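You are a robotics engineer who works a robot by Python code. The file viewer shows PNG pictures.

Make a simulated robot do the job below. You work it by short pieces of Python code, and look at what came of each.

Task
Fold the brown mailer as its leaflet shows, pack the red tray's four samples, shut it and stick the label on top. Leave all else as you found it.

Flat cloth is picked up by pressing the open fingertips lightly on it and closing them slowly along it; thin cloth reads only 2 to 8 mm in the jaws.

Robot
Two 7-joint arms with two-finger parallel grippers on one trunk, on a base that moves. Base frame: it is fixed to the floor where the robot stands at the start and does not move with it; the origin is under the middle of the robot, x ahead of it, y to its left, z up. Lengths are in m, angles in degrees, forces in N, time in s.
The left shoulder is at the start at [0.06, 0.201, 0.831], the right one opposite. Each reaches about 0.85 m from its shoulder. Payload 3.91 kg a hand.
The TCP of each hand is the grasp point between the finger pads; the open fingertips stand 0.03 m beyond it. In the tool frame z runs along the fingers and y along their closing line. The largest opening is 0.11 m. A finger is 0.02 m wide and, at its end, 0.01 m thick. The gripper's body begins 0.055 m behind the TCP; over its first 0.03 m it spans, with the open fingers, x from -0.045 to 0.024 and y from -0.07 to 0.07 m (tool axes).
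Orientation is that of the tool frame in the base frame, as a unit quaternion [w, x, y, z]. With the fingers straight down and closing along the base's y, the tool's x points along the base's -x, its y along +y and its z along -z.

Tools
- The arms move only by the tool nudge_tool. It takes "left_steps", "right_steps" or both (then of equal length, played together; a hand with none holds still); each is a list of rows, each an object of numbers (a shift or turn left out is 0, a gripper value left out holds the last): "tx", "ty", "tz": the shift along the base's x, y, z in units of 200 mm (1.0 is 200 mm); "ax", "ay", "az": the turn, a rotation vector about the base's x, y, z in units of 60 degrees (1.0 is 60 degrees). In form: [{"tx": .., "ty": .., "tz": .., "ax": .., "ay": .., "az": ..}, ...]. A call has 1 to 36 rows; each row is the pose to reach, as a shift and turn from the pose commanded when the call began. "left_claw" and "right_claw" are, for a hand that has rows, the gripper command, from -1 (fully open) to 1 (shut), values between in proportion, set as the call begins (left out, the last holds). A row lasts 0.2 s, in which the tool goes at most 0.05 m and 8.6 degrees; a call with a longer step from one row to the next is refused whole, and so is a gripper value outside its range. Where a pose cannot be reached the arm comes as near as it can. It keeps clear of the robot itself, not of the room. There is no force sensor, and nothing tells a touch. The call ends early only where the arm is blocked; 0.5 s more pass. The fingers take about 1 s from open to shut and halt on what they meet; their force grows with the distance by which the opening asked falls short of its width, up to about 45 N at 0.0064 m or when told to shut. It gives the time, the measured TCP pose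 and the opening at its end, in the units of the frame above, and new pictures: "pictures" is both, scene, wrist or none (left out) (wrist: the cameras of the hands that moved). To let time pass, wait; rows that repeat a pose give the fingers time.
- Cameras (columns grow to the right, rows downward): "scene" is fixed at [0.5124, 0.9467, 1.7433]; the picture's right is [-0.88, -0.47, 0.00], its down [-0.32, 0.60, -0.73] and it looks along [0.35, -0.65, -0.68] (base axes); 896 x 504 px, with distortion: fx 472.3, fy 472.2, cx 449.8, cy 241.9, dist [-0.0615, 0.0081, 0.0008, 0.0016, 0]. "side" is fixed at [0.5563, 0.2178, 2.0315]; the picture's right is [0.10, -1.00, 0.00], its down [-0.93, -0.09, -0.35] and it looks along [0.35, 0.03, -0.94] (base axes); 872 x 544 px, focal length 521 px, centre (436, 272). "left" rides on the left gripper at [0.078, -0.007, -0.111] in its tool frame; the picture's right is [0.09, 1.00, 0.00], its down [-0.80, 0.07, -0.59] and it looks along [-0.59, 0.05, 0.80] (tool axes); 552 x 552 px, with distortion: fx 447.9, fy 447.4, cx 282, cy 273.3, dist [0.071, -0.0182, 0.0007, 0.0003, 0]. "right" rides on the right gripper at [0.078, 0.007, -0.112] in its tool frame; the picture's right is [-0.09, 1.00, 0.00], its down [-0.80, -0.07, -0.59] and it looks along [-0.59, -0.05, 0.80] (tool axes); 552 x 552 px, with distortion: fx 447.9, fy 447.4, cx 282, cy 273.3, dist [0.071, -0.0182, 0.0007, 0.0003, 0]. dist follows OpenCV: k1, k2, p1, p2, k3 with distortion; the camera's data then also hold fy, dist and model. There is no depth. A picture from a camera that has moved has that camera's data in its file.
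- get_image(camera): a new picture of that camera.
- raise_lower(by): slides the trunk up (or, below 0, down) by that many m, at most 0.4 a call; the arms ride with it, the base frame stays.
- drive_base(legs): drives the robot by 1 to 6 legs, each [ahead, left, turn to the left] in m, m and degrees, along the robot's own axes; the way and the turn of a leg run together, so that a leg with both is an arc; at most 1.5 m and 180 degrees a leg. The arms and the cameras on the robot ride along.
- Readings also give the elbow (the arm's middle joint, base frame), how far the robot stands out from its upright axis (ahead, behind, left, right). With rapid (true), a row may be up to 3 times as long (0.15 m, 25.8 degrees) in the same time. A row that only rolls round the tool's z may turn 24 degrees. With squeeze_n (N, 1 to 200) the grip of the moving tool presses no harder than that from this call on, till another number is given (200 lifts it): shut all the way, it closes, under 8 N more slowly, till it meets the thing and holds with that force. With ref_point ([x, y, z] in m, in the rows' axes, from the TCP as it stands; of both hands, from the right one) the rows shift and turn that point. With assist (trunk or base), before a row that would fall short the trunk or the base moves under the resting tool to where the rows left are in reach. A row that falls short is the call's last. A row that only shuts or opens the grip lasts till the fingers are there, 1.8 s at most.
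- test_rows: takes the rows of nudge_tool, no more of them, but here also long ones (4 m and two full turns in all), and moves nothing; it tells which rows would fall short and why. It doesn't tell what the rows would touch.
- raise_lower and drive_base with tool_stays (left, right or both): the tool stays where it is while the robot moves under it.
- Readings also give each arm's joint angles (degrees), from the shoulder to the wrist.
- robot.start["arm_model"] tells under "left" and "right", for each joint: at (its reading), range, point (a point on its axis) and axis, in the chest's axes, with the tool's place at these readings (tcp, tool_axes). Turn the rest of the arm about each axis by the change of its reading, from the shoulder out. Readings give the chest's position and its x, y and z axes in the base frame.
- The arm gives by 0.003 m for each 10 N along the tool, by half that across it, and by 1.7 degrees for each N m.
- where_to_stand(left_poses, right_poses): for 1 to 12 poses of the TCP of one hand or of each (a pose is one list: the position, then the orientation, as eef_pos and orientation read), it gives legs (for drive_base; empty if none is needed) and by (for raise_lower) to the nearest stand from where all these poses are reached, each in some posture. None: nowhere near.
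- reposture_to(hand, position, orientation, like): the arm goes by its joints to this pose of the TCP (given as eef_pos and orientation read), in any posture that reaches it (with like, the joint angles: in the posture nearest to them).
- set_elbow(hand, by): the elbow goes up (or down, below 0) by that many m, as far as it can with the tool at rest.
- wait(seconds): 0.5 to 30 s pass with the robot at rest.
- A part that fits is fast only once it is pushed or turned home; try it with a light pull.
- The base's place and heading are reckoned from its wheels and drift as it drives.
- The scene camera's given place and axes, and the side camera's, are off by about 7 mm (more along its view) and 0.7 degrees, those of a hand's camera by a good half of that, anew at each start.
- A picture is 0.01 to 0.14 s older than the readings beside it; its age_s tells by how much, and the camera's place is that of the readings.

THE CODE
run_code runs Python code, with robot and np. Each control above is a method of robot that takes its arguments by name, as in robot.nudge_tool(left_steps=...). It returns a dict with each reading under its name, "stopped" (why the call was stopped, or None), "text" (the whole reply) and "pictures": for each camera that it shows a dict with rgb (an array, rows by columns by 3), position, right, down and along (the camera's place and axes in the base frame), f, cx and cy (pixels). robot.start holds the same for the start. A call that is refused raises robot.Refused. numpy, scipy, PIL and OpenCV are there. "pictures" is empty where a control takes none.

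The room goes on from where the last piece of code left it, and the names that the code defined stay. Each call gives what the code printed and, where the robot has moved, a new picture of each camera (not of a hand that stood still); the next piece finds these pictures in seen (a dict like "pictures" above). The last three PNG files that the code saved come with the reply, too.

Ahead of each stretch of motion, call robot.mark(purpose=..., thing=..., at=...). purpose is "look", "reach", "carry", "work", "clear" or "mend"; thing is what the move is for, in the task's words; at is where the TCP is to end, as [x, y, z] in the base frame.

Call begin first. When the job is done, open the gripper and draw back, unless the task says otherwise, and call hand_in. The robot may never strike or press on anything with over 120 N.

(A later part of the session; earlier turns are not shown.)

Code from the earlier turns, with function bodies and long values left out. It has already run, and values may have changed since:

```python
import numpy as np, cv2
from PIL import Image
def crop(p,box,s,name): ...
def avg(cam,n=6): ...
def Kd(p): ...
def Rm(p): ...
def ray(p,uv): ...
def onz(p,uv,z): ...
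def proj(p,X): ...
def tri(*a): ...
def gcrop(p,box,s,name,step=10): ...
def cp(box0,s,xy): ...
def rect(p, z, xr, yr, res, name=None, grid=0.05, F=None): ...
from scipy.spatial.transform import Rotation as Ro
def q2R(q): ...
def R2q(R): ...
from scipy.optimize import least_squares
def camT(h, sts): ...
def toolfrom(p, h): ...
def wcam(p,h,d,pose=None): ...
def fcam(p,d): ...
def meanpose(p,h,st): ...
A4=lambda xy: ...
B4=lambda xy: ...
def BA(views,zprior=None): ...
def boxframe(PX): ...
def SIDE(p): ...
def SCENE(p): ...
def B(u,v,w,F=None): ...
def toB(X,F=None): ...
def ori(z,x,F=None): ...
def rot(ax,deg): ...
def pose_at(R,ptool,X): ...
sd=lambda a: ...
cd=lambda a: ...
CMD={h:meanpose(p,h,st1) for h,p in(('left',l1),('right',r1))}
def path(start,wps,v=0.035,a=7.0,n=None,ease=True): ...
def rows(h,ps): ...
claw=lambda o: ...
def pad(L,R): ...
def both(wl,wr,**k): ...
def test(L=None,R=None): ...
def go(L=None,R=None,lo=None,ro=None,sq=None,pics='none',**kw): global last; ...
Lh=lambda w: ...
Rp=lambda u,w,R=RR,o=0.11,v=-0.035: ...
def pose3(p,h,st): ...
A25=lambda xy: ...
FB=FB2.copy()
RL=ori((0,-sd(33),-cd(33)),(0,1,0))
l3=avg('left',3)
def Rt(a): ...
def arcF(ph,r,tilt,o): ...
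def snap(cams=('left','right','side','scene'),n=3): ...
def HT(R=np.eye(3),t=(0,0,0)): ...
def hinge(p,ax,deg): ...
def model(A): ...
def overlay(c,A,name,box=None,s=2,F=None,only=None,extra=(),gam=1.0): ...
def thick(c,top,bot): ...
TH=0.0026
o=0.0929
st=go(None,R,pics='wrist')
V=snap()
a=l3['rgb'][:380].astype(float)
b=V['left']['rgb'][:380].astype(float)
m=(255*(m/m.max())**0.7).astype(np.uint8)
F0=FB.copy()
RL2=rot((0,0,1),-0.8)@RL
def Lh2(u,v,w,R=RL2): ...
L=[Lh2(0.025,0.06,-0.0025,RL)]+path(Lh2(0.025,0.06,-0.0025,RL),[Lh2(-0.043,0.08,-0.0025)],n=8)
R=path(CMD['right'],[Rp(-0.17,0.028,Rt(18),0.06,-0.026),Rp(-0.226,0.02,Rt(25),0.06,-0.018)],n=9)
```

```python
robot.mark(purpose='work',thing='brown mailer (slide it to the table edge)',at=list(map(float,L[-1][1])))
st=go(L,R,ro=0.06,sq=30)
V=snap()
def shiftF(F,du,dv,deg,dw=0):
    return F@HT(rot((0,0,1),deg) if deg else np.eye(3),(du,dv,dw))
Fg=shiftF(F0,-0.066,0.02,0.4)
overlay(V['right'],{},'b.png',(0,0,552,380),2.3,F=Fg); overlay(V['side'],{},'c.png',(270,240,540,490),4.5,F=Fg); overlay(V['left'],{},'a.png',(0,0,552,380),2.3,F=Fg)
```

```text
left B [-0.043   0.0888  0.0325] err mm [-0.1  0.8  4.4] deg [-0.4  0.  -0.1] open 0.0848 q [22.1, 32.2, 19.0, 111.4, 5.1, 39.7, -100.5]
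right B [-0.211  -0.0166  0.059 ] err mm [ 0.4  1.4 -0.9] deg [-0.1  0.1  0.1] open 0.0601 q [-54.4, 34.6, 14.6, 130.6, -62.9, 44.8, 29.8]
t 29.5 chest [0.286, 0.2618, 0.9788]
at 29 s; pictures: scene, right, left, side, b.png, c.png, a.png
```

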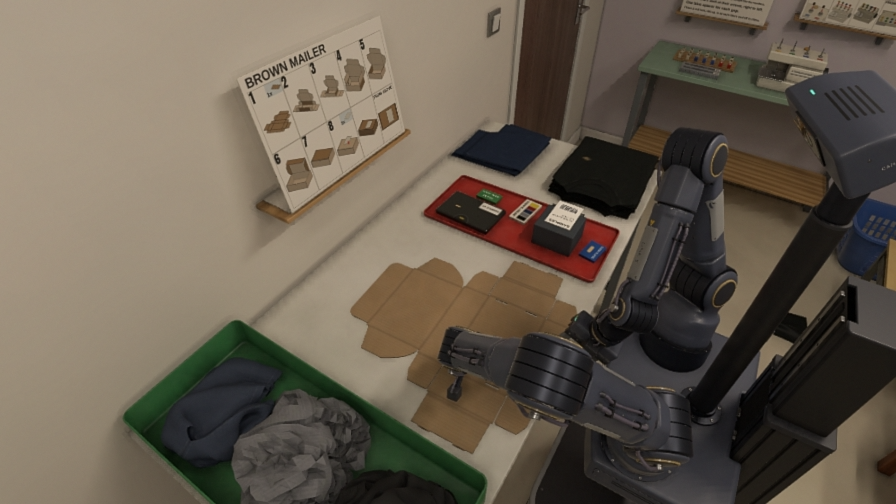

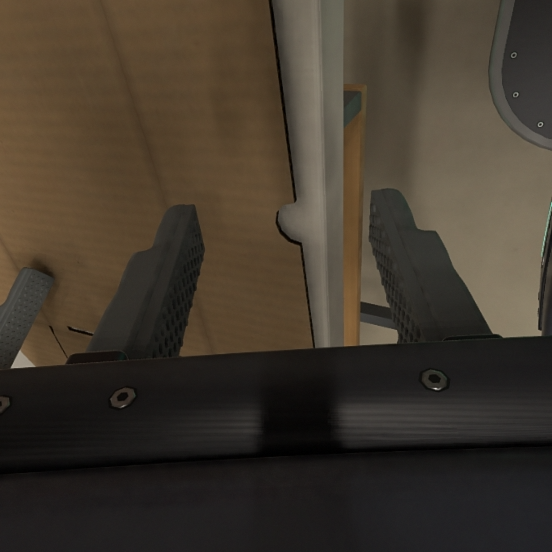

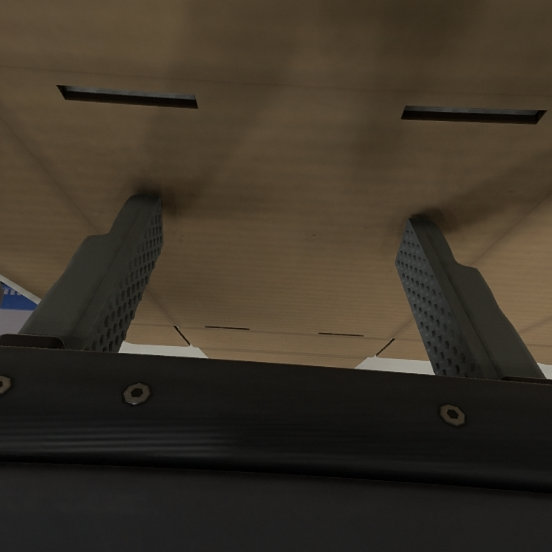

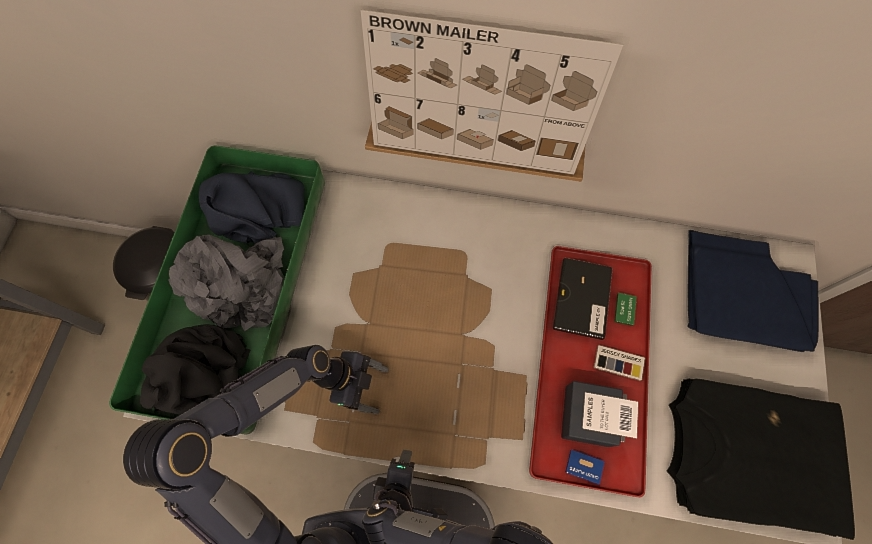

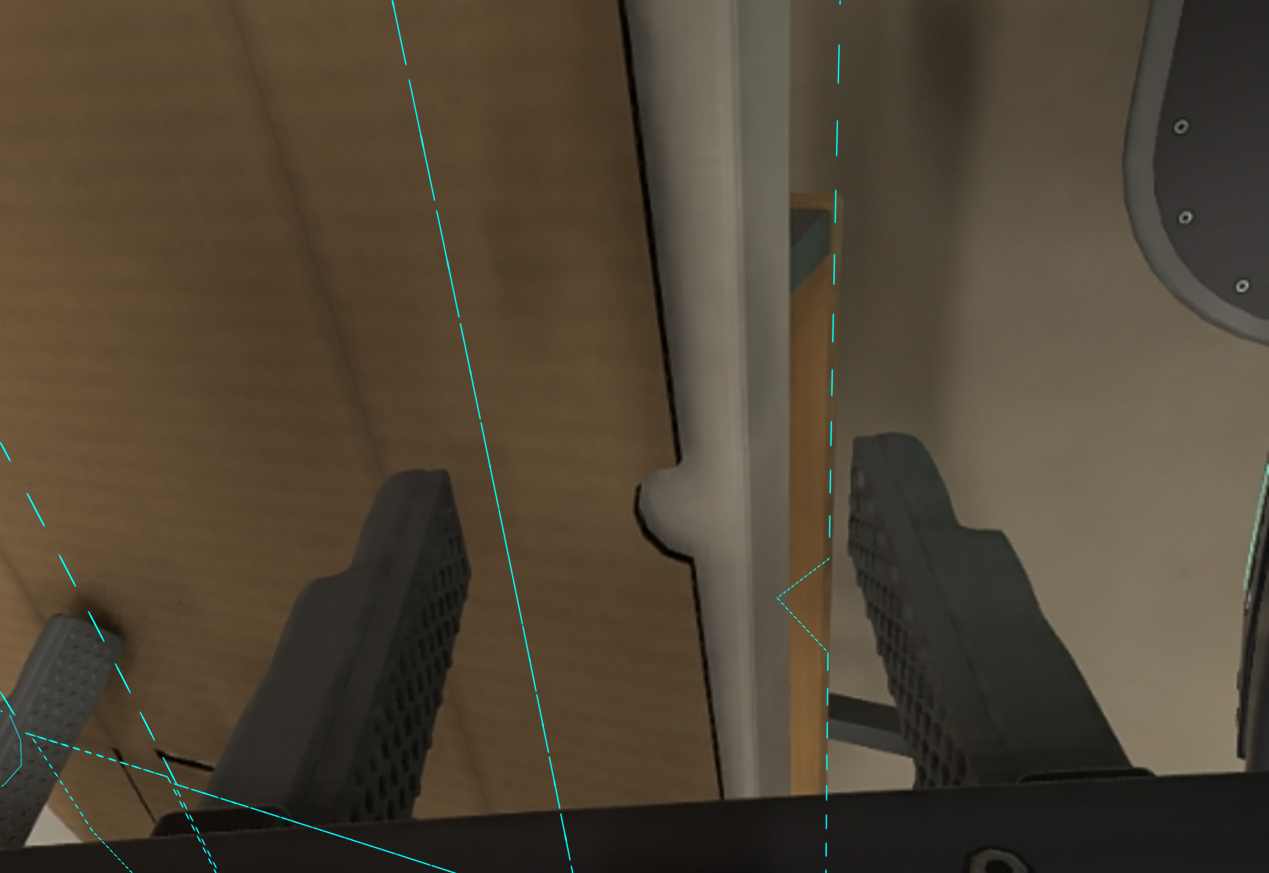

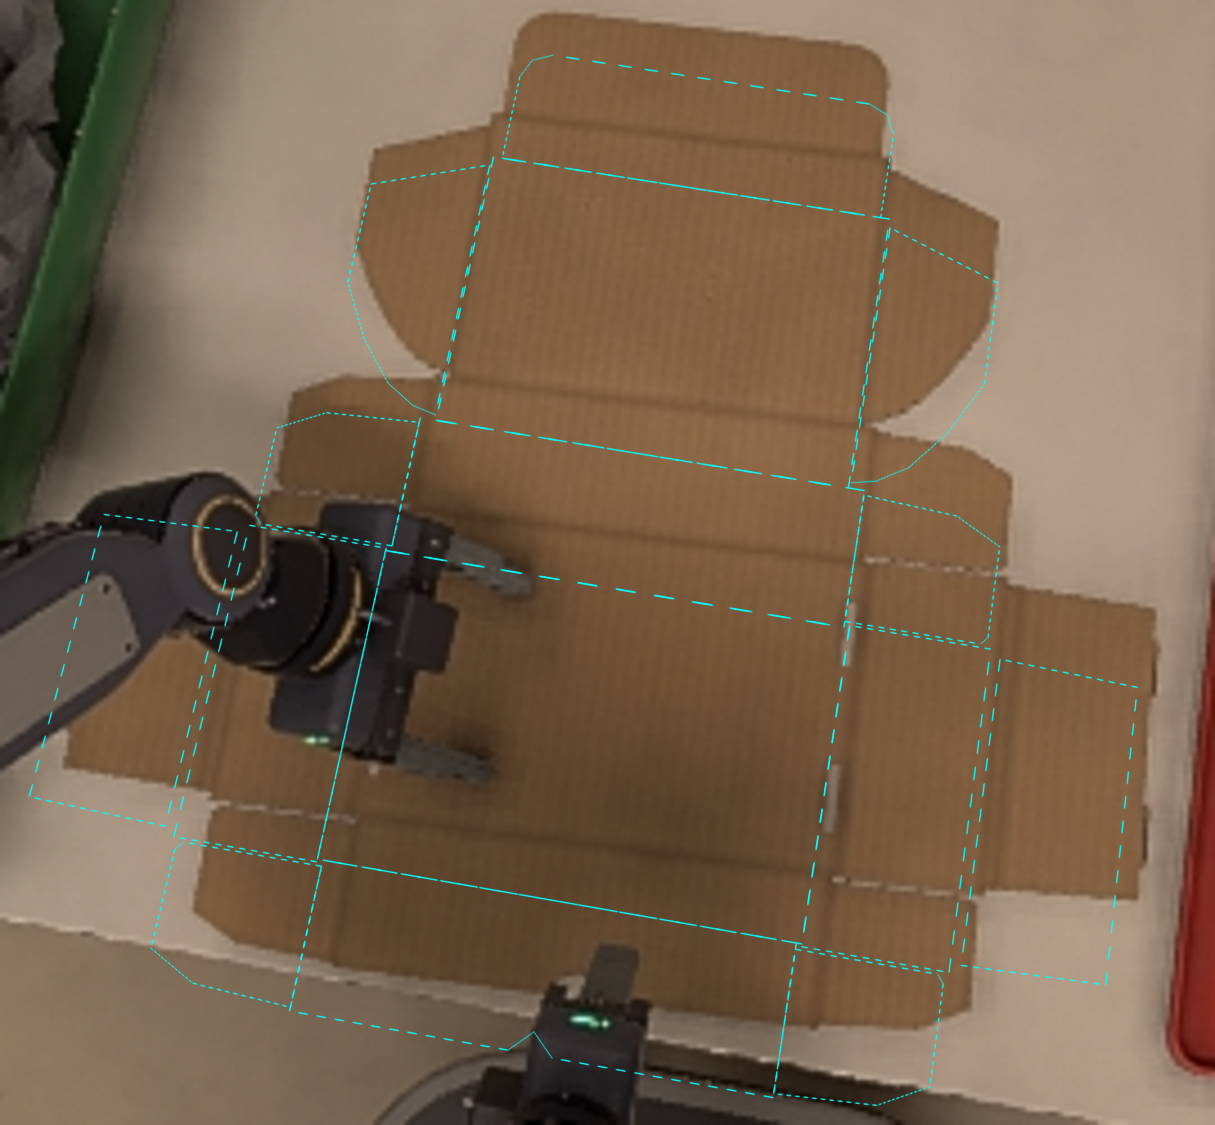

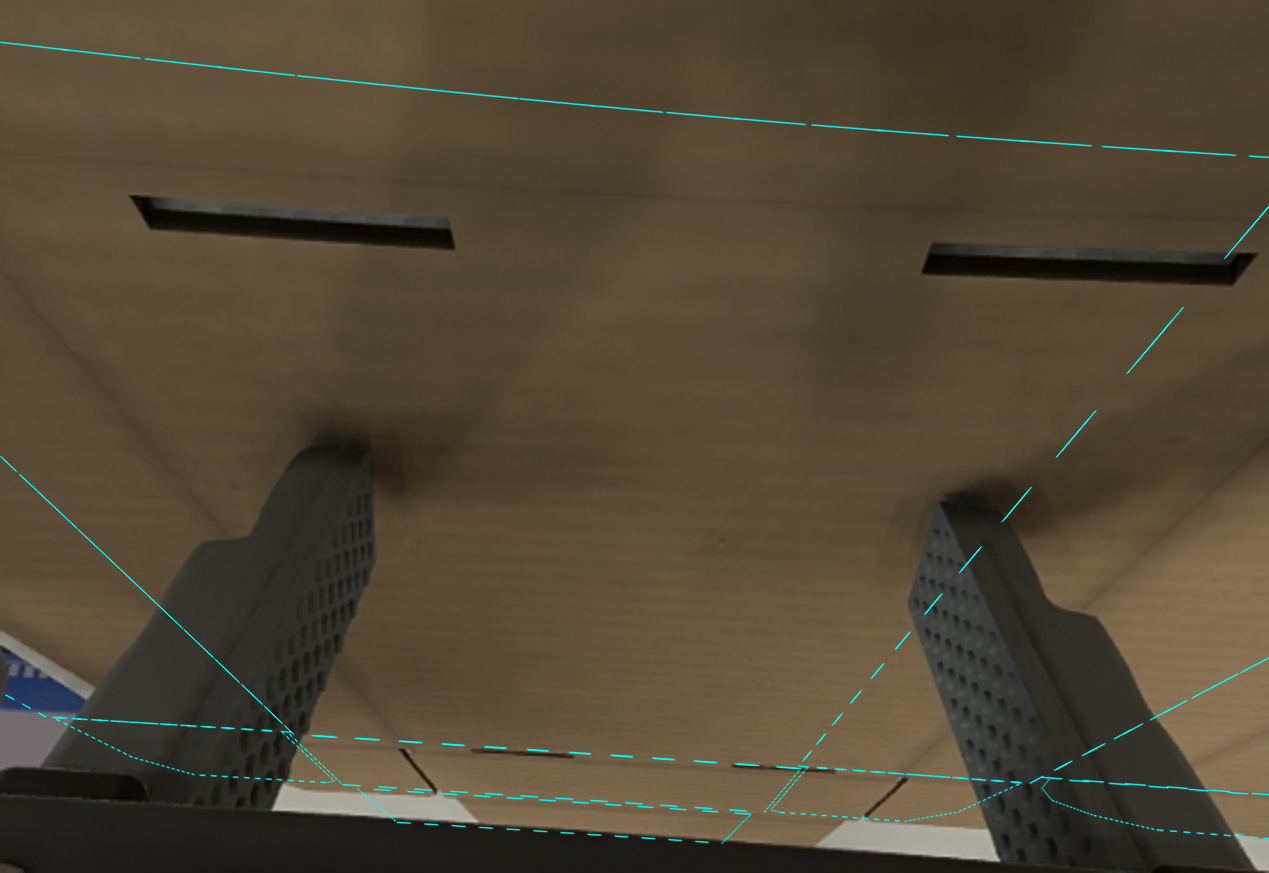

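```python
def fitF(obs,F,A=None,free=(),dof=3,verbose=True):
    # obs: (cam, point-in-box-frame or (panel,index), pixel, sigma px)
    A=dict(A or {})
    def mk(x):
        G=F@HT(Ro.from_rotvec([x[3],x[4],x[2]]).as_matrix(),(x[0],x[1],x[5])); A2=dict(A)
        for k,a in zip(free,x[6:]): A2[k]=a
        return G,A2
    def res(x):
        G,A2=mk(x); M=model(A2); out=[]
        for c,p,uv,s in obs:
            X=M[p[0]][p[1]] if isinstance(p[0],str) else np.array(p,float)
            out+=list((proj(c,G[:3,:3]@X+G[:3,3])[0]-np.array(uv))/s)
        out+=list(x[3:6]*(1e5 if dof<=3 else 1e-3))
        if dof==0: out+=list(x[:3]*1e5)
        out+=[(a-A.get(k,0))/300 for k,a in zip(free,x[6:])]
        return out
    s=least_squares(res,np.r_[np.zeros(6),[A.get(k,0) for k in free]],x_scale=np.r_[[1e-3]*6,[1]*len(free)]); G,A2=mk(s.x)
    if verbose: print('centre in F0',toB(G[:3,3],F0),'yaw',round(np.degrees(np.arctan2(*(F0[:3,:3].T@G[:3,0])[[1,0]])),2),{k:round(float(A2[k]),1) for k in free},'res',np.round(s.fun[:2*len(obs)],1))
    return G,A2
sc=lambda xy:cp((270,240),4.5,xy); w23=lambda xy:cp((0,0),2.3,xy)
obs=[(V['side'],p,sc(xy),0.5) for p,xy in [((-.0733,.2748,0),(64,765)),((.0733,-.2748,0),(1156,608)),((-.0733,-.2748,0),(1137,898)),((.278,.176,0),(374,149)),((.278,-.176,0),(999,221)),((-.134,.1954,0),(195,909)),((.134,-.1954,0),(1012,475))]]
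obs+=[(V['left'],p,w23(xy),5) for p,xy in [((-.0584,.1195,0),(130,196)),((-.0254,.1147,0),(455,249)),((.0254,.1147,0),(922,273)),((.0584,.1195,0),(1258,253))]]
obs+=[(V['right'],(-.1513,-.011,0),w23((678,463)),3),(V['right'],(-.1513,.011,0),w23((692,562)),3)]
F1,_=fitF(obs,F0)
print('table edge',[toB(onz(V['right'],w23(p),0.799)) for p in [(735,5),(750,790)]])
```

```text
centre in F0 [-0.0365  0.0107  0.    ] yaw 3.05 {} res [-0.6  0.9  0.3  0.   1.2  1.1 -0.3 -0.5  0.3 -1.2 -1.4  0.7  1.   0.7 -0.  -0.6  0.2 -0.4  0.3 -0.4  0.8 -0.5 -0.7 -0.6 -0.8 -0.5]
table edge [array([-0.201 , -0.0792, -0.002 ]), array([-0.199 ,  0.0766, -0.002 ])]
at 29 s; pictures: none, as the robot has not moved
```

```python
Ra=rot((0,0,1),2.5)@RL; Rb=rot((0,0,1),-2)@RL
L=path(CMD['left'],[Lh2(-0.04,0.08,0.006),Lh2(0.01,0.07,0.006,Ra),Lh2(0.013,0.07,-0.0055,Ra)],n=6,ease=False)
L+=path(L[-1],[Lh2(-0.038,0.08,-0.0055,Rb)],n=8)
robot.mark(purpose='work',thing='brown mailer (slide it to the table edge)',at=list(map(float,L[-1][1])))
st=go(L)
V=snap()
Fg=shiftF(F0,-0.066,0.016,1.5)
overlay(V['right'],{},'b.png',(0,0,552,380),2.3,F=Fg); overlay(V['side'],{},'c.png',(270,240,540,490),4.5,F=Fg); overlay(V['left'],{},'a.png',(0,0,552,380),2.3,F=Fg)
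```

```text
left B [-0.0344  0.0882  0.0317] err mm [3.3 0.3 6.6] deg [-0.2  0.1  0.4] open 0.0846 q [21.7, 33.4, 19.3, 109.2, 3.8, 41.0, -99.7]
right B [-0.2111 -0.0165  0.059 ] err mm [ 0.4  1.5 -0.9] deg [-0.1  0.1  0.1] open 0.0601 q [-54.3, 34.6, 14.6, 130.6, -62.9, 44.8, 29.7]
t 32.5 chest [0.2859, 0.2618, 0.9788]
at 33 s; pictures: scene, left, side, b.png, c.png, a.png
```

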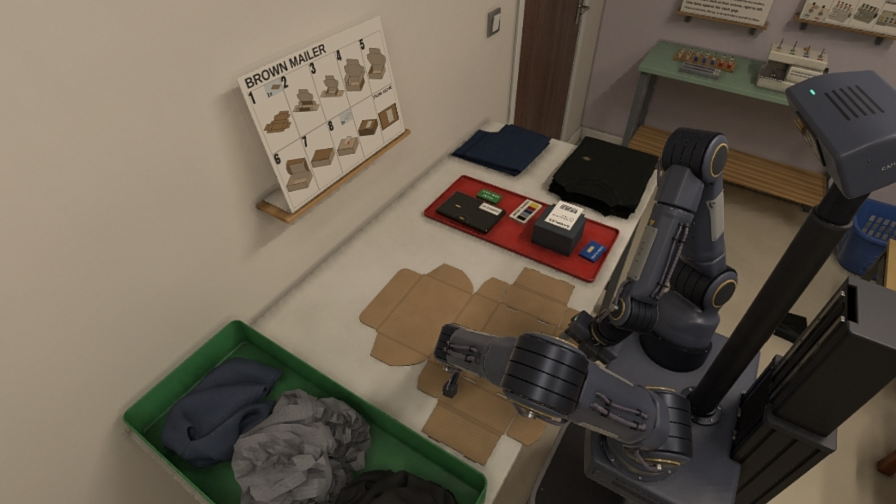

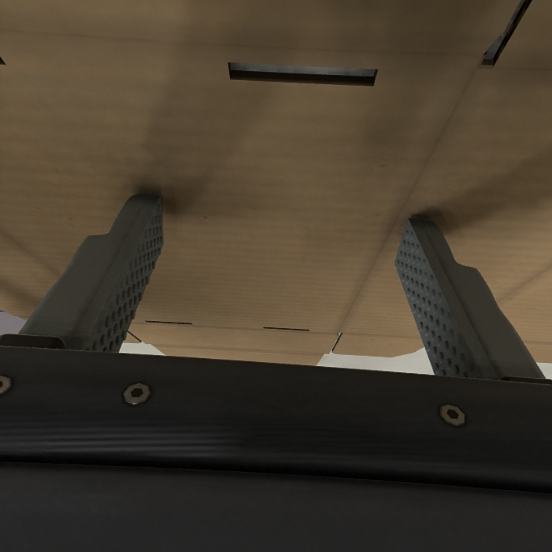

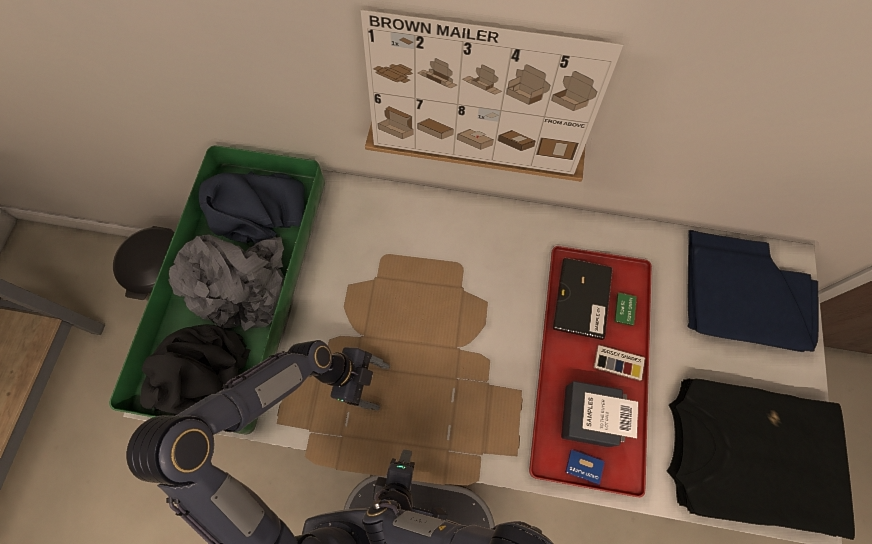

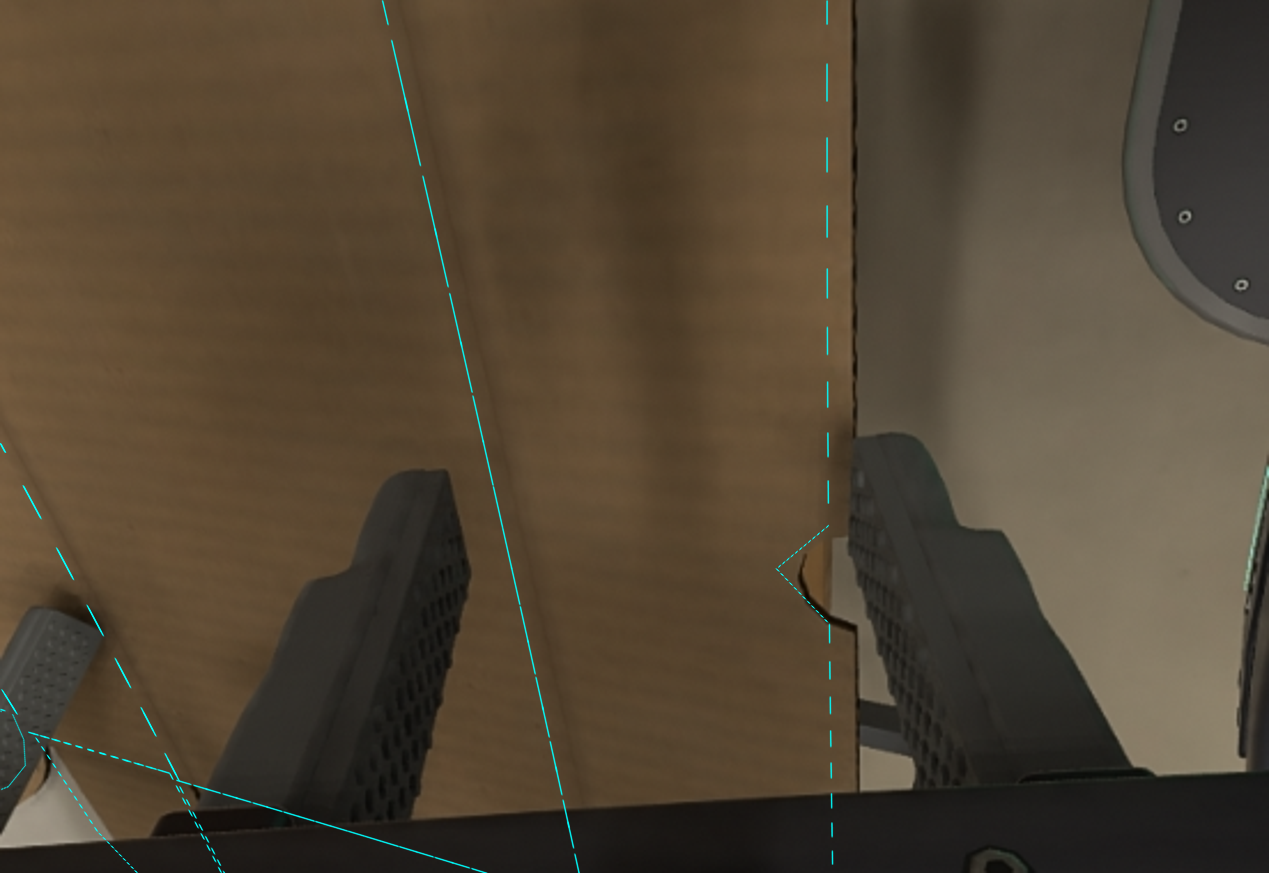

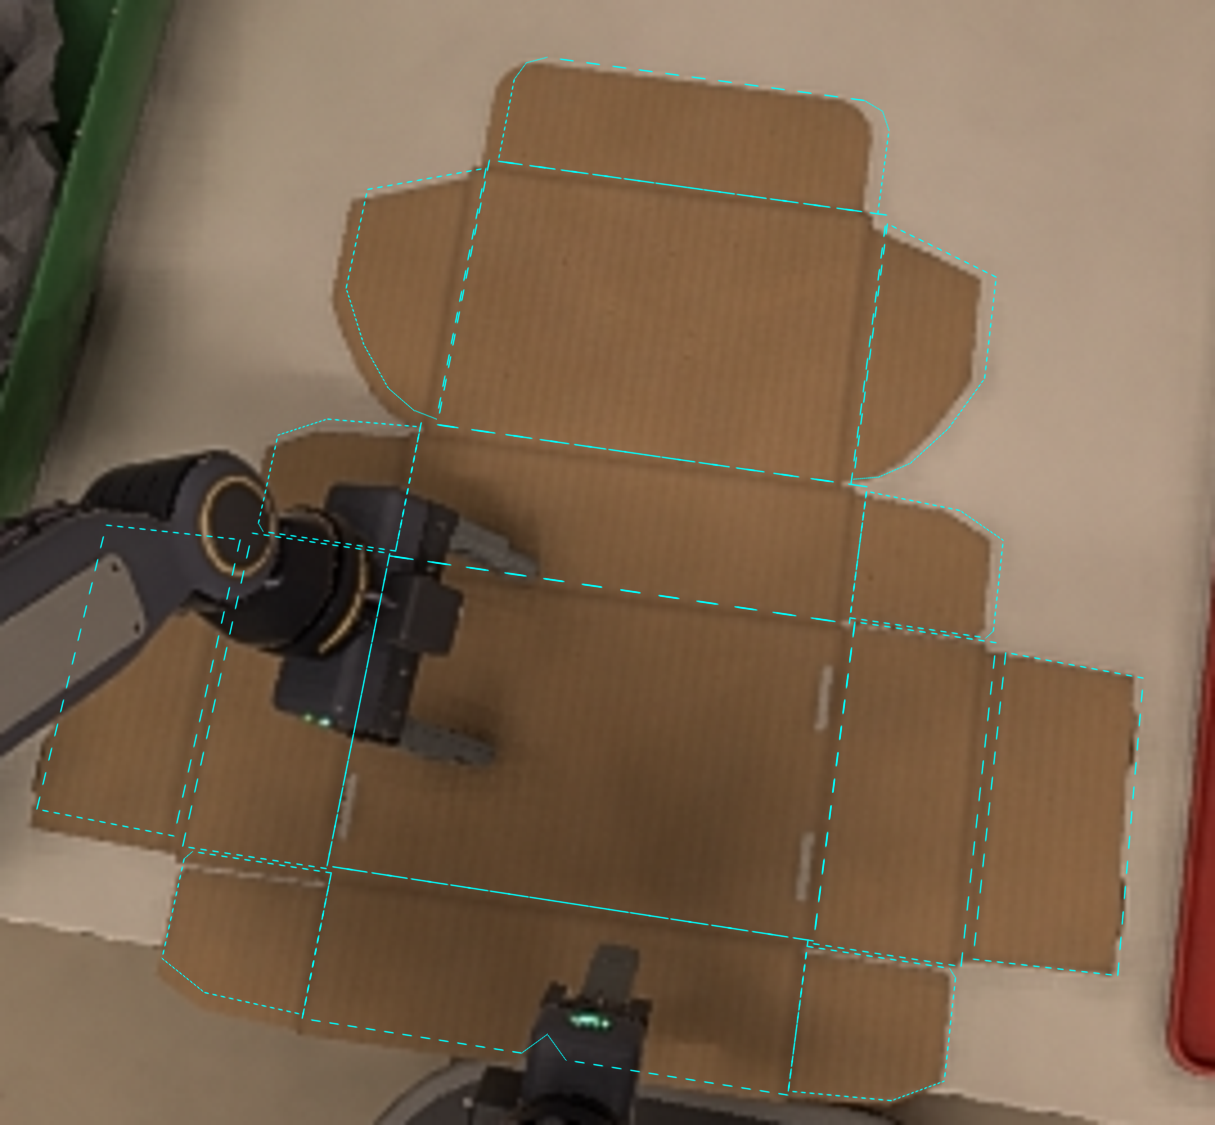

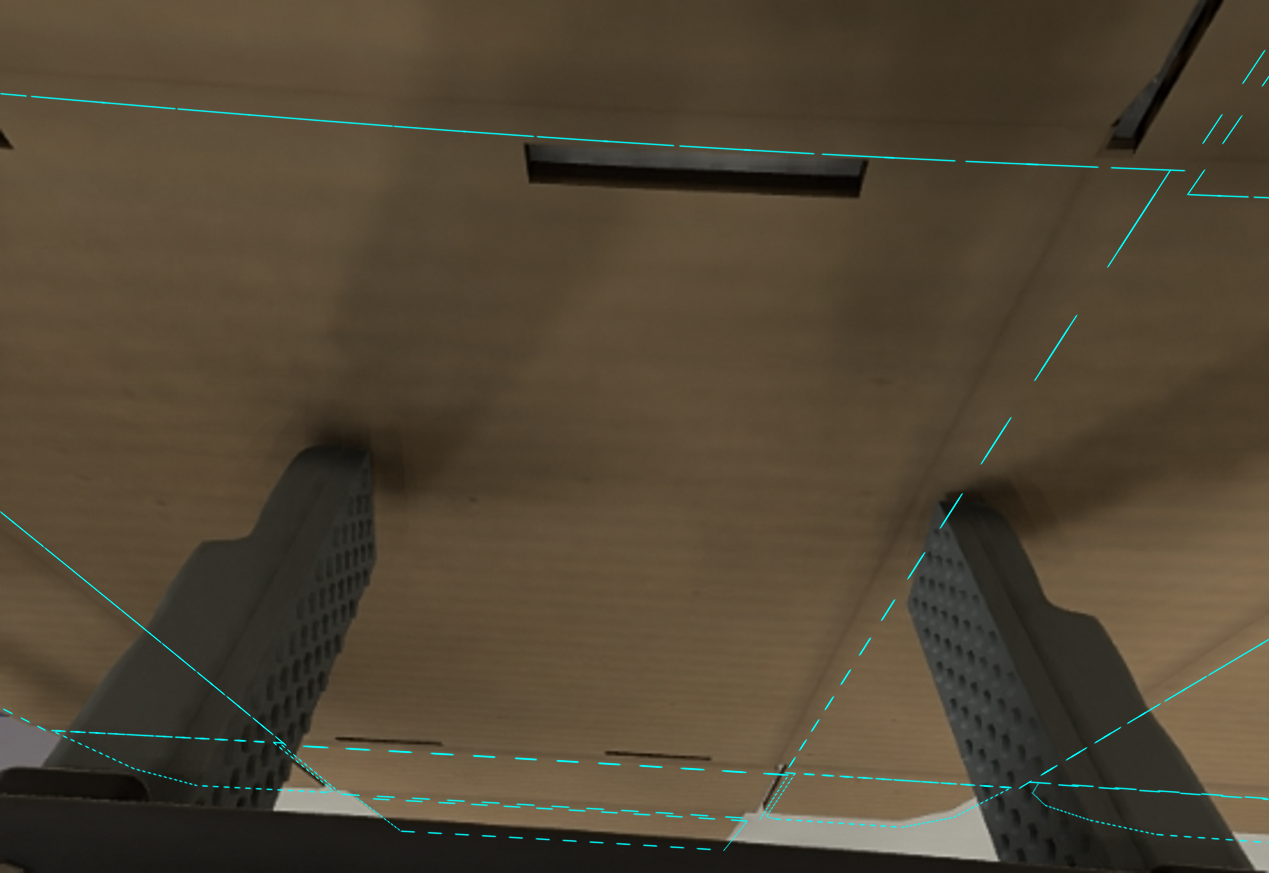

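```python
obs=[(V['side'],p,sc(xy),0.5) for p,xy in [((-.0733,.2748,0),(31,825)),((.0733,-.2748,0),(1133,675)),((-.0733,-.2748,0),(1117,971)),((.278,.176,0),(352,199)),((.278,-.176,0),(980,280)),((.134,-.1954,0),(990,541))]]
obs+=[(V['left'],p,w23(xy),5) for p,xy in [((.0254,.1147,0),(528,182)),((.0584,.1195,0),(868,159))]]
obs+=[(V['right'],(-.1513,-.011,0),w23((853,535)),3),(V['right'],(-.1513,.011,0),w23((856,628)),3)]
F1,_=fitF(obs,F0); FB=F1
print(toB(CMD['right'][1]),toB(CMD['left'][1]))
vv=-0.038; tl=25; Lw=0.0723; s_=0.012
def padF(ph):
    H=np.array([-0.079,-TH/2]); e=np.array([-cd(ph),sd(ph)]); n=np.array([-sd(ph),-cd(ph)])
    if ph<=65: c=H+Lw*e+n*TH/2+s_*np.array([sd(tl),-cd(tl)])+0.001*np.array([cd(tl),sd(tl)])
    else: c=H+(Lw-s_)*e+n*TH/2
    return Rp(c[0],c[1],Rt(tl),0.06,vv)
pre=[Rp(-0.160,0.006,Rt(25),0.06,vv),Rp(-0.153,-0.014,Rt(25),0.06,vv)]
R=path(CMD['right'],pre+[padF(a) for a in range(0,61,6)],v=0.009)
print([toB(p[1]).round(3).tolist() for p in R]); test(None,R)
robot.mark(purpose='work',thing='brown mailer front wall',at=list(map(float,padF(112)[1])))
st=go(None,R,sq=3)
```

```text
centre in F0 [-0.0705  0.0188 -0.    ] yaw 2.52 {} res [-1.   0.9  0.8  0.3 -1.3  1.2 -0.7  0.3  0.6 -1.4  1.1 -0.3  0.1 -0.1  0.6 -0.1 -0.3 -0.9 -0.5  0.1]
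[-0.1425 -0.0305  0.0599] [0.0358 0.0677 0.0251]
[[-0.144, -0.033, 0.057], [-0.145, -0.036, 0.052], [-0.145, -0.038, 0.044], [-0.144, -0.038, 0.034], [-0.14, -0.038, 0.026], [-0.132, -0.038, 0.026], [-0.131, -0.038, 0.034], [-0.129, -0.038, 0.042], [-0.127, -0.038, 0.05], [-0.124, -0.038, 0.058], [-0.12, -0.038, 0.066], [-0.115, -0.038, 0.073], [-0.11, -0.038, 0.079], [-0.103, -0.038, 0.085], [-0.098, -0.038, 0.088], [-0.096, -0.038, 0.09]]
16 rows: every row is in reach
left B [0.0389 0.0679 0.0315] err mm [3.1 0.2 6.4] deg [-0.1  0.1  0.4] open 0.0846 q [21.8, 33.4, 19.3, 109.3, 3.8, 40.9, -99.6]
right B [-0.0961 -0.039   0.0896] err mm [-0.3 -1.  -0.5] deg [-0.2  0.5  0.2] open 0.0604 q [-46.3, 29.7, 14.5, 126.5, -59.3, 45.4, 12.6]
t 36.1 chest [0.2857, 0.2618, 0.9788]
at 36 s; pictures: scene, right, side
```

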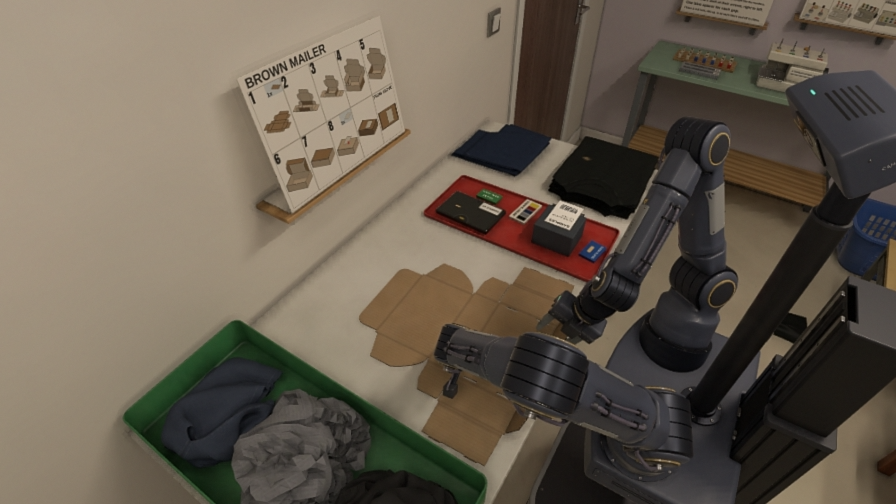

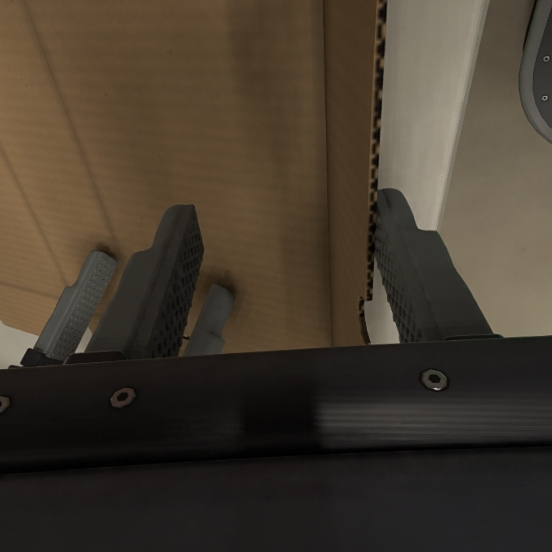

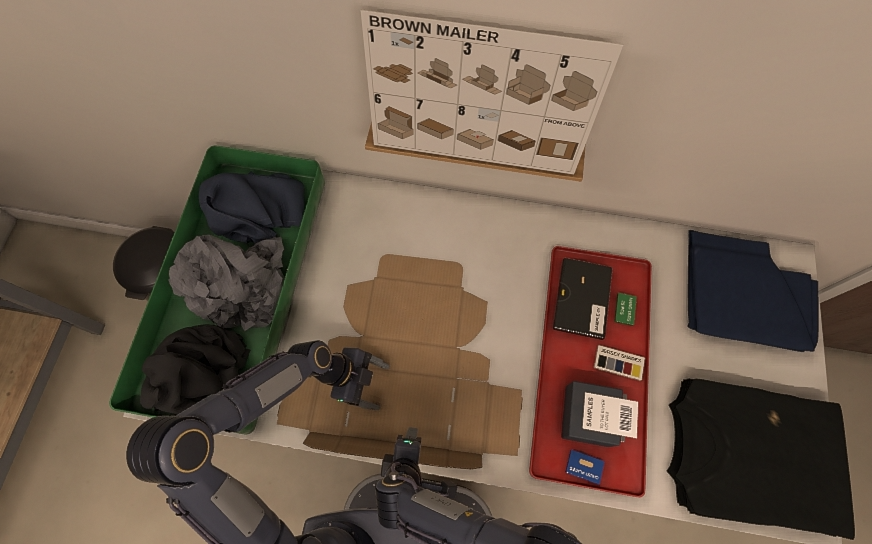

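```python
R=path(CMD['right'],[padF(a) for a in range(66,116,7)],v=0.010)
st=go(None,R,pics='none')
Vp=snap(('right','side'),2)
robot.mark(purpose='clear',thing='brown mailer front wall',at=list(map(float,B(-0.05,-0.09,0.13))))
R=path(CMD['right'],[Rp(-0.082,0.07,Rt(20),0.06,-0.05),Rp(-0.085,0.10,Rt(10),0.06,-0.085)],v=0.02)
st=go(None,R)
V=snap()
overlay(Vp['right'],{'f':115},'a.png',(0,0,552,380),2.3); overlay(V['right'],{'f':90},'b.png',(0,0,552,380),2.3); overlay(V['side'],{'f':90},'c.png',(270,240,540,490),4.5)
```

```text
left B [0.0389 0.0679 0.0315] err mm [3.1 0.2 6.4] deg [-0.2 -0.1  0.5] open 0.0846 q [21.8, 33.4, 19.3, 109.3, 3.8, 40.9, -99.7]
right B [-0.0414 -0.0369  0.0941] err mm [-1.2  1.1  0.3] deg [-0.   0.3  0.2] open 0.0603 q [-40.4, 32.1, 12.6, 119.4, -59.3, 44.6, 3.2]
t 38.0 chest [0.2858, 0.2618, 0.9789]
left B [0.0387 0.0678 0.0315] err mm [2.9 0.1 6.4] deg [-0.1  0.1  0.4] open 0.0846 q [21.8, 33.3, 19.3, 109.4, 3.8, 40.8, -99.7]
right B [-0.061  -0.0837  0.1341] err mm [-0.3  1.3 -0.7] deg [ 0.2 -0.1 -0.1] open 0.0602 q [-27.1, 22.4, 20.3, 116.5, -35.3, 55.3, -24.0]
t 39.7 chest [0.286, 0.2616, 0.9789]
at 40 s; pictures: scene, right, side, a.png, b.png, c.png
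```

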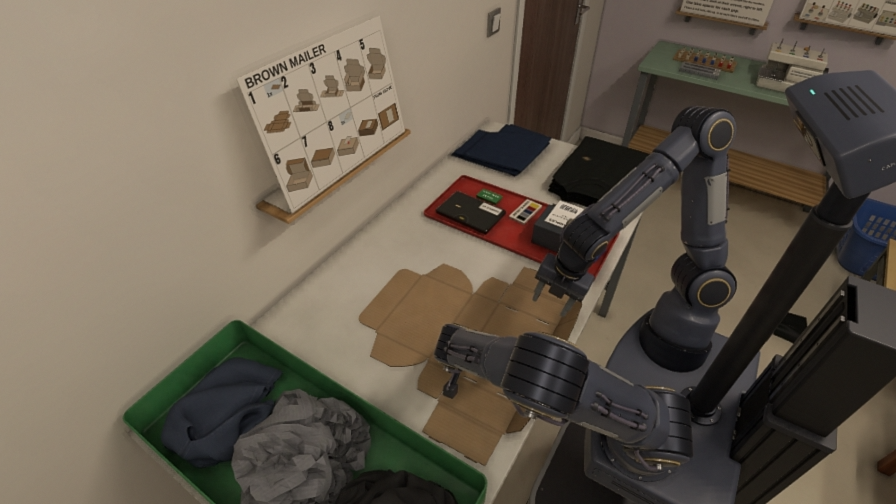

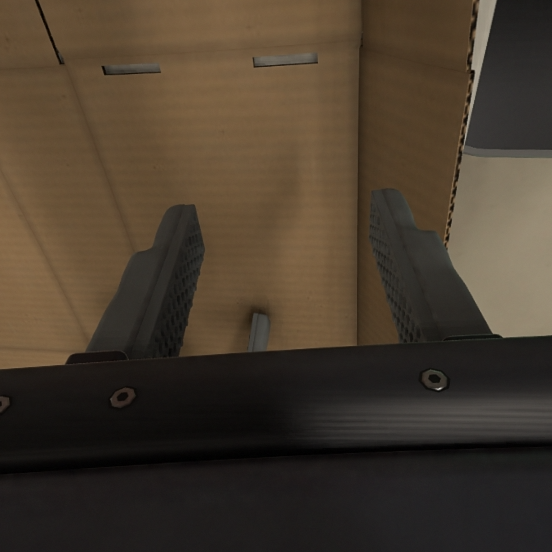

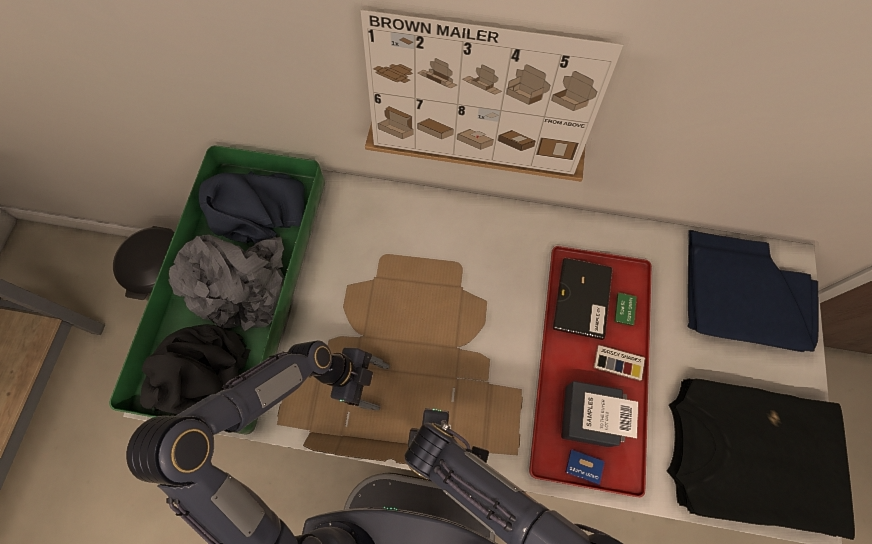

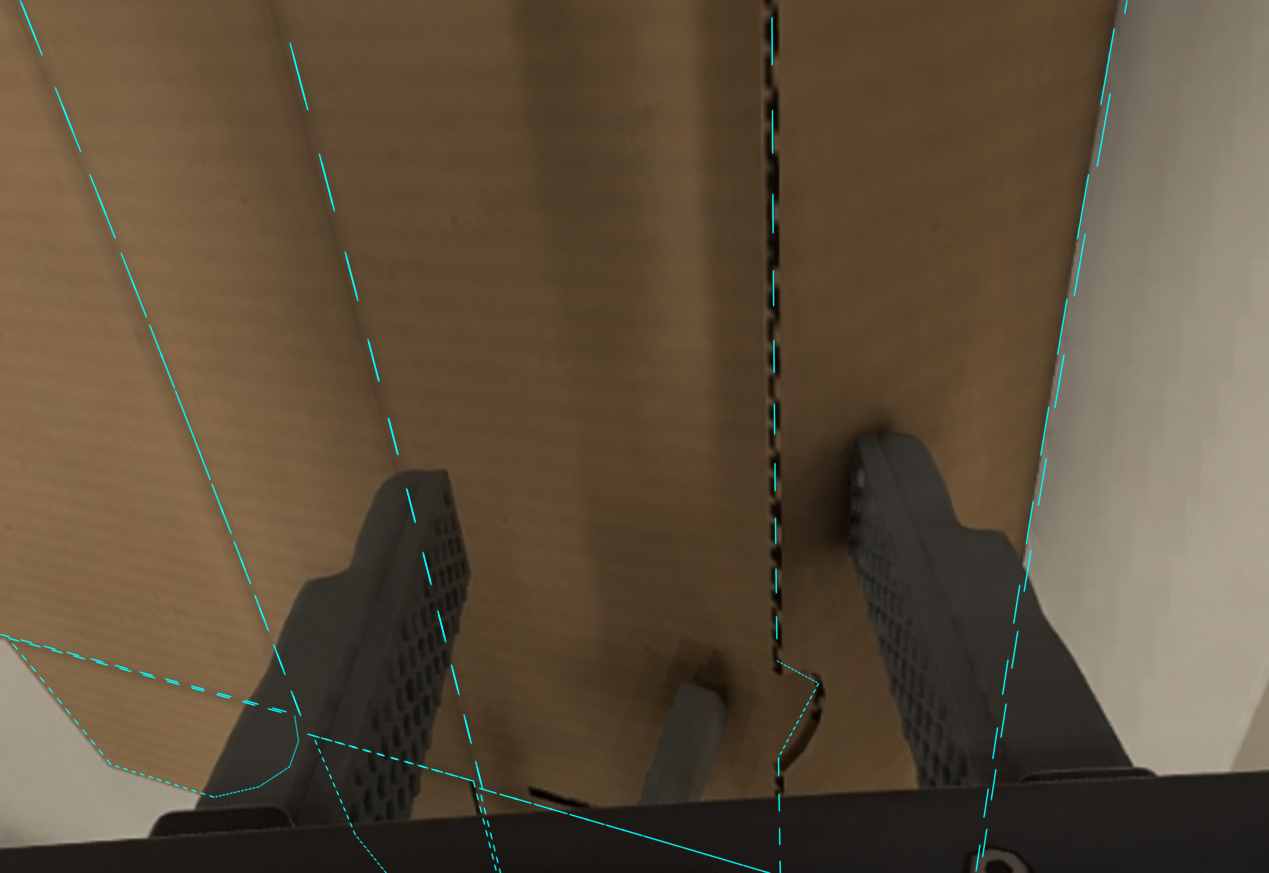

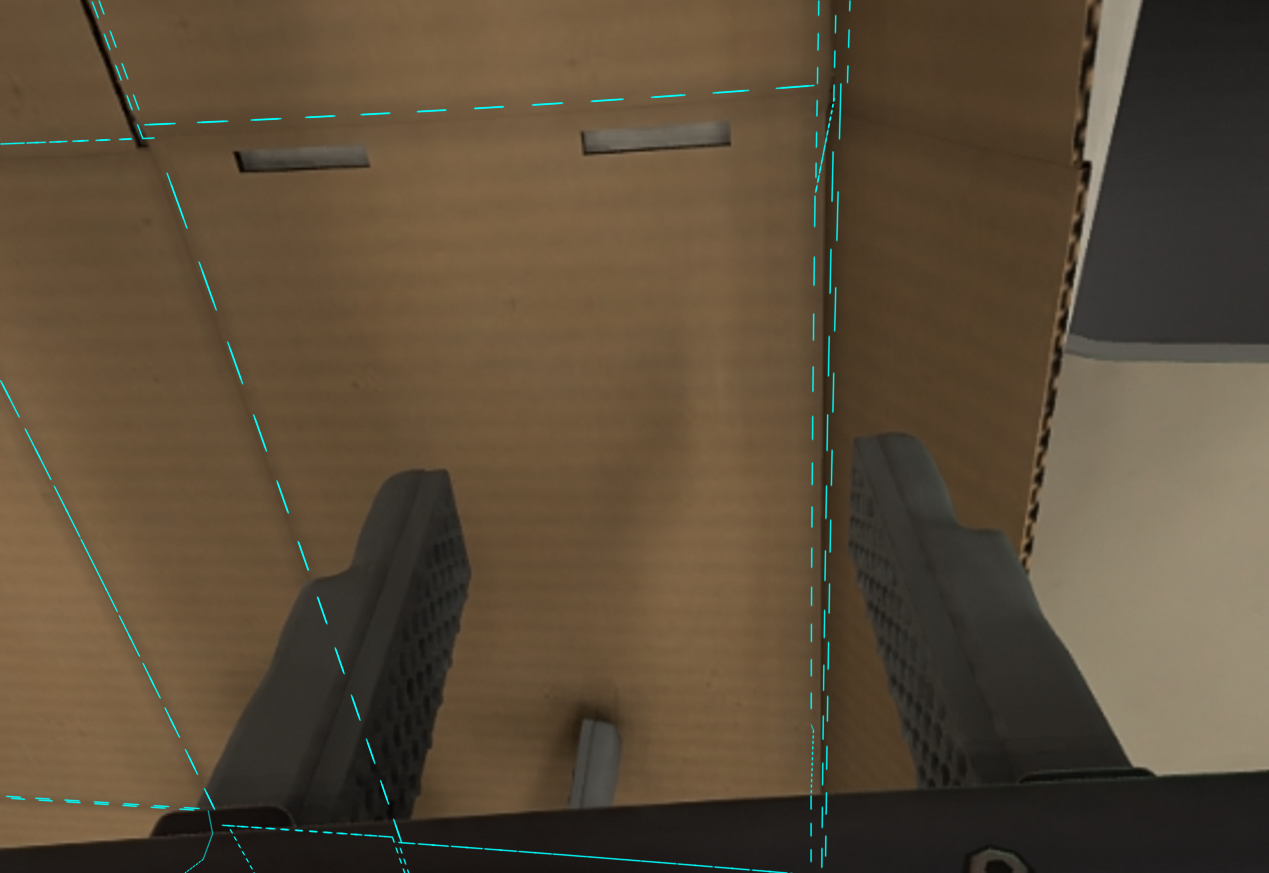

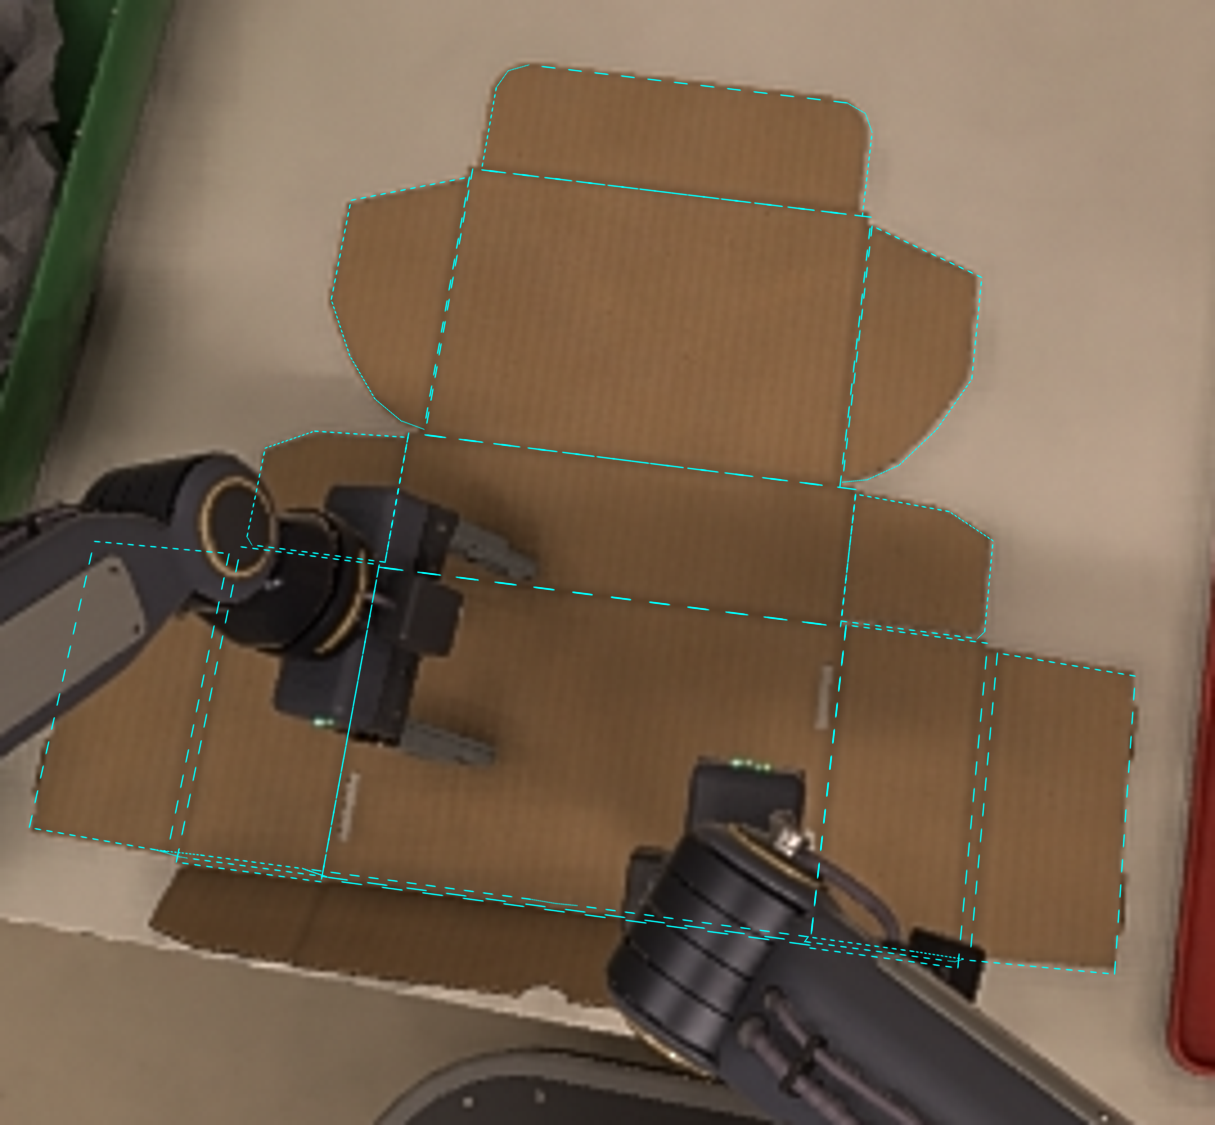

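```python
obs=[(V['side'],('efL',3),sc((149,925)),0.5),(V['side'],('f',5),sc((291,962)),0.7),(V['right'],('f',1),w23((1072,163)),3)]
_,A=fitF(obs,FB,{'f':55},('f',),dof=0)
V2=snap(('right',)); print(np.abs(V2['right']['rgb'].astype(int)-V['right']['rgb']).mean())
r_,l_=toB(CMD['right'][1]),toB(CMD['left'][1]); print(r_,l_)
```

```text
centre in F0 [-0.0705  0.0188 -0.    ] yaw 2.52 {'f': 55.5} res [-1.3 -3.  -0.5 -0.7  2.7 -0.9]
2.7970741003290627
[-0.0607 -0.085   0.1348] [0.0358 0.0677 0.0251]
at 40 s; pictures: none, as the robot has not moved
```

```python
vv=-0.05
def padG(ph,r=0.058):
    H=np.array([-0.079,-TH/2]); e=np.array([-cd(ph),sd(ph)]); n=np.array([-sd(ph),-cd(ph)]); c=H+r*e+n*TH/2
    return Rp(c[0],c[1],Rt(25),0.06,vv)
R=path(CMD['right'],[Rp(-0.125,0.085,Rt(20),0.06,-0.06),Rp(-0.130,0.062,Rt(25),0.06,vv),Rp(-0.118,0.050,Rt(25),0.06,vv)]+[padG(a) for a in np.linspace(68,148,11)],v=0.014)
Lhold=CMD['left']; L=[(Lhold[0],Lhold[1]+FB[:3,:3]@np.array([0.002,0,0.0015]))]
test(L,R)
robot.mark(purpose='work',thing='brown mailer front wall',at=list(map(float,R[-1][1])))
st=go(L,R,lo=0.052,sq=40)
Vp=snap(('right',),2)
robot.mark(purpose='clear',thing='brown mailer front wall',at=list(map(float,B(-0.05,-0.11,0.14))))
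R=path(CMD['right'],[padG(125,0.062),Rp(-0.078,0.072,Rt(20),0.06,-0.06),Rp(-0.08,0.105,Rt(10),0.06,-0.10)],v=0.022)
st=go(None,R)
V=snap()
overlay(Vp['right'],{'f':148},'a.png',(0,0,552,380),2.3); overlay(V['right'],{'f':88},'b.png',(0,0,552,380),2.3); overlay(V['side'],{'f':88},'c.png',(270,240,540,490),4.5)
```

```text
16 rows: every row is in reach
left B [0.0391 0.0683 0.0316] err mm [1.3 0.6 5. ] deg [-0.3 -0.2  0.4] open 0.0526 q [22.0, 33.6, 19.4, 109.0, 3.8, 41.1, -100.0]
right B [-0.0178 -0.048   0.0748] err mm [-1.8  2.   4.4] deg [0.2 0.8 0.1] open 0.0601 q [-36.4, 35.0, 11.1, 118.3, -63.4, 41.3, 2.8]
t 43.4 chest [0.2826, 0.2624, 0.9799]
left B [0.0392 0.0682 0.0316] err mm [1.4 0.5 5. ] deg [-0.3 -0.1  0.3] open 0.0526 q [22.0, 33.5, 19.4, 109.1, 3.8, 41.1, -100.0]
right B [-0.0561 -0.0998  0.1405] err mm [-0.5  0.2  0.7] deg [ 0.4 -0.3  0. ] open 0.0602 q [-24.1, 20.4, 20.9, 116.7, -34.6, 55.9, -27.4]
t 45.6 chest [0.2849, 0.2625, 0.9793]
at 46 s; pictures: scene, right, left, side, a.png, b.png, c.png
```

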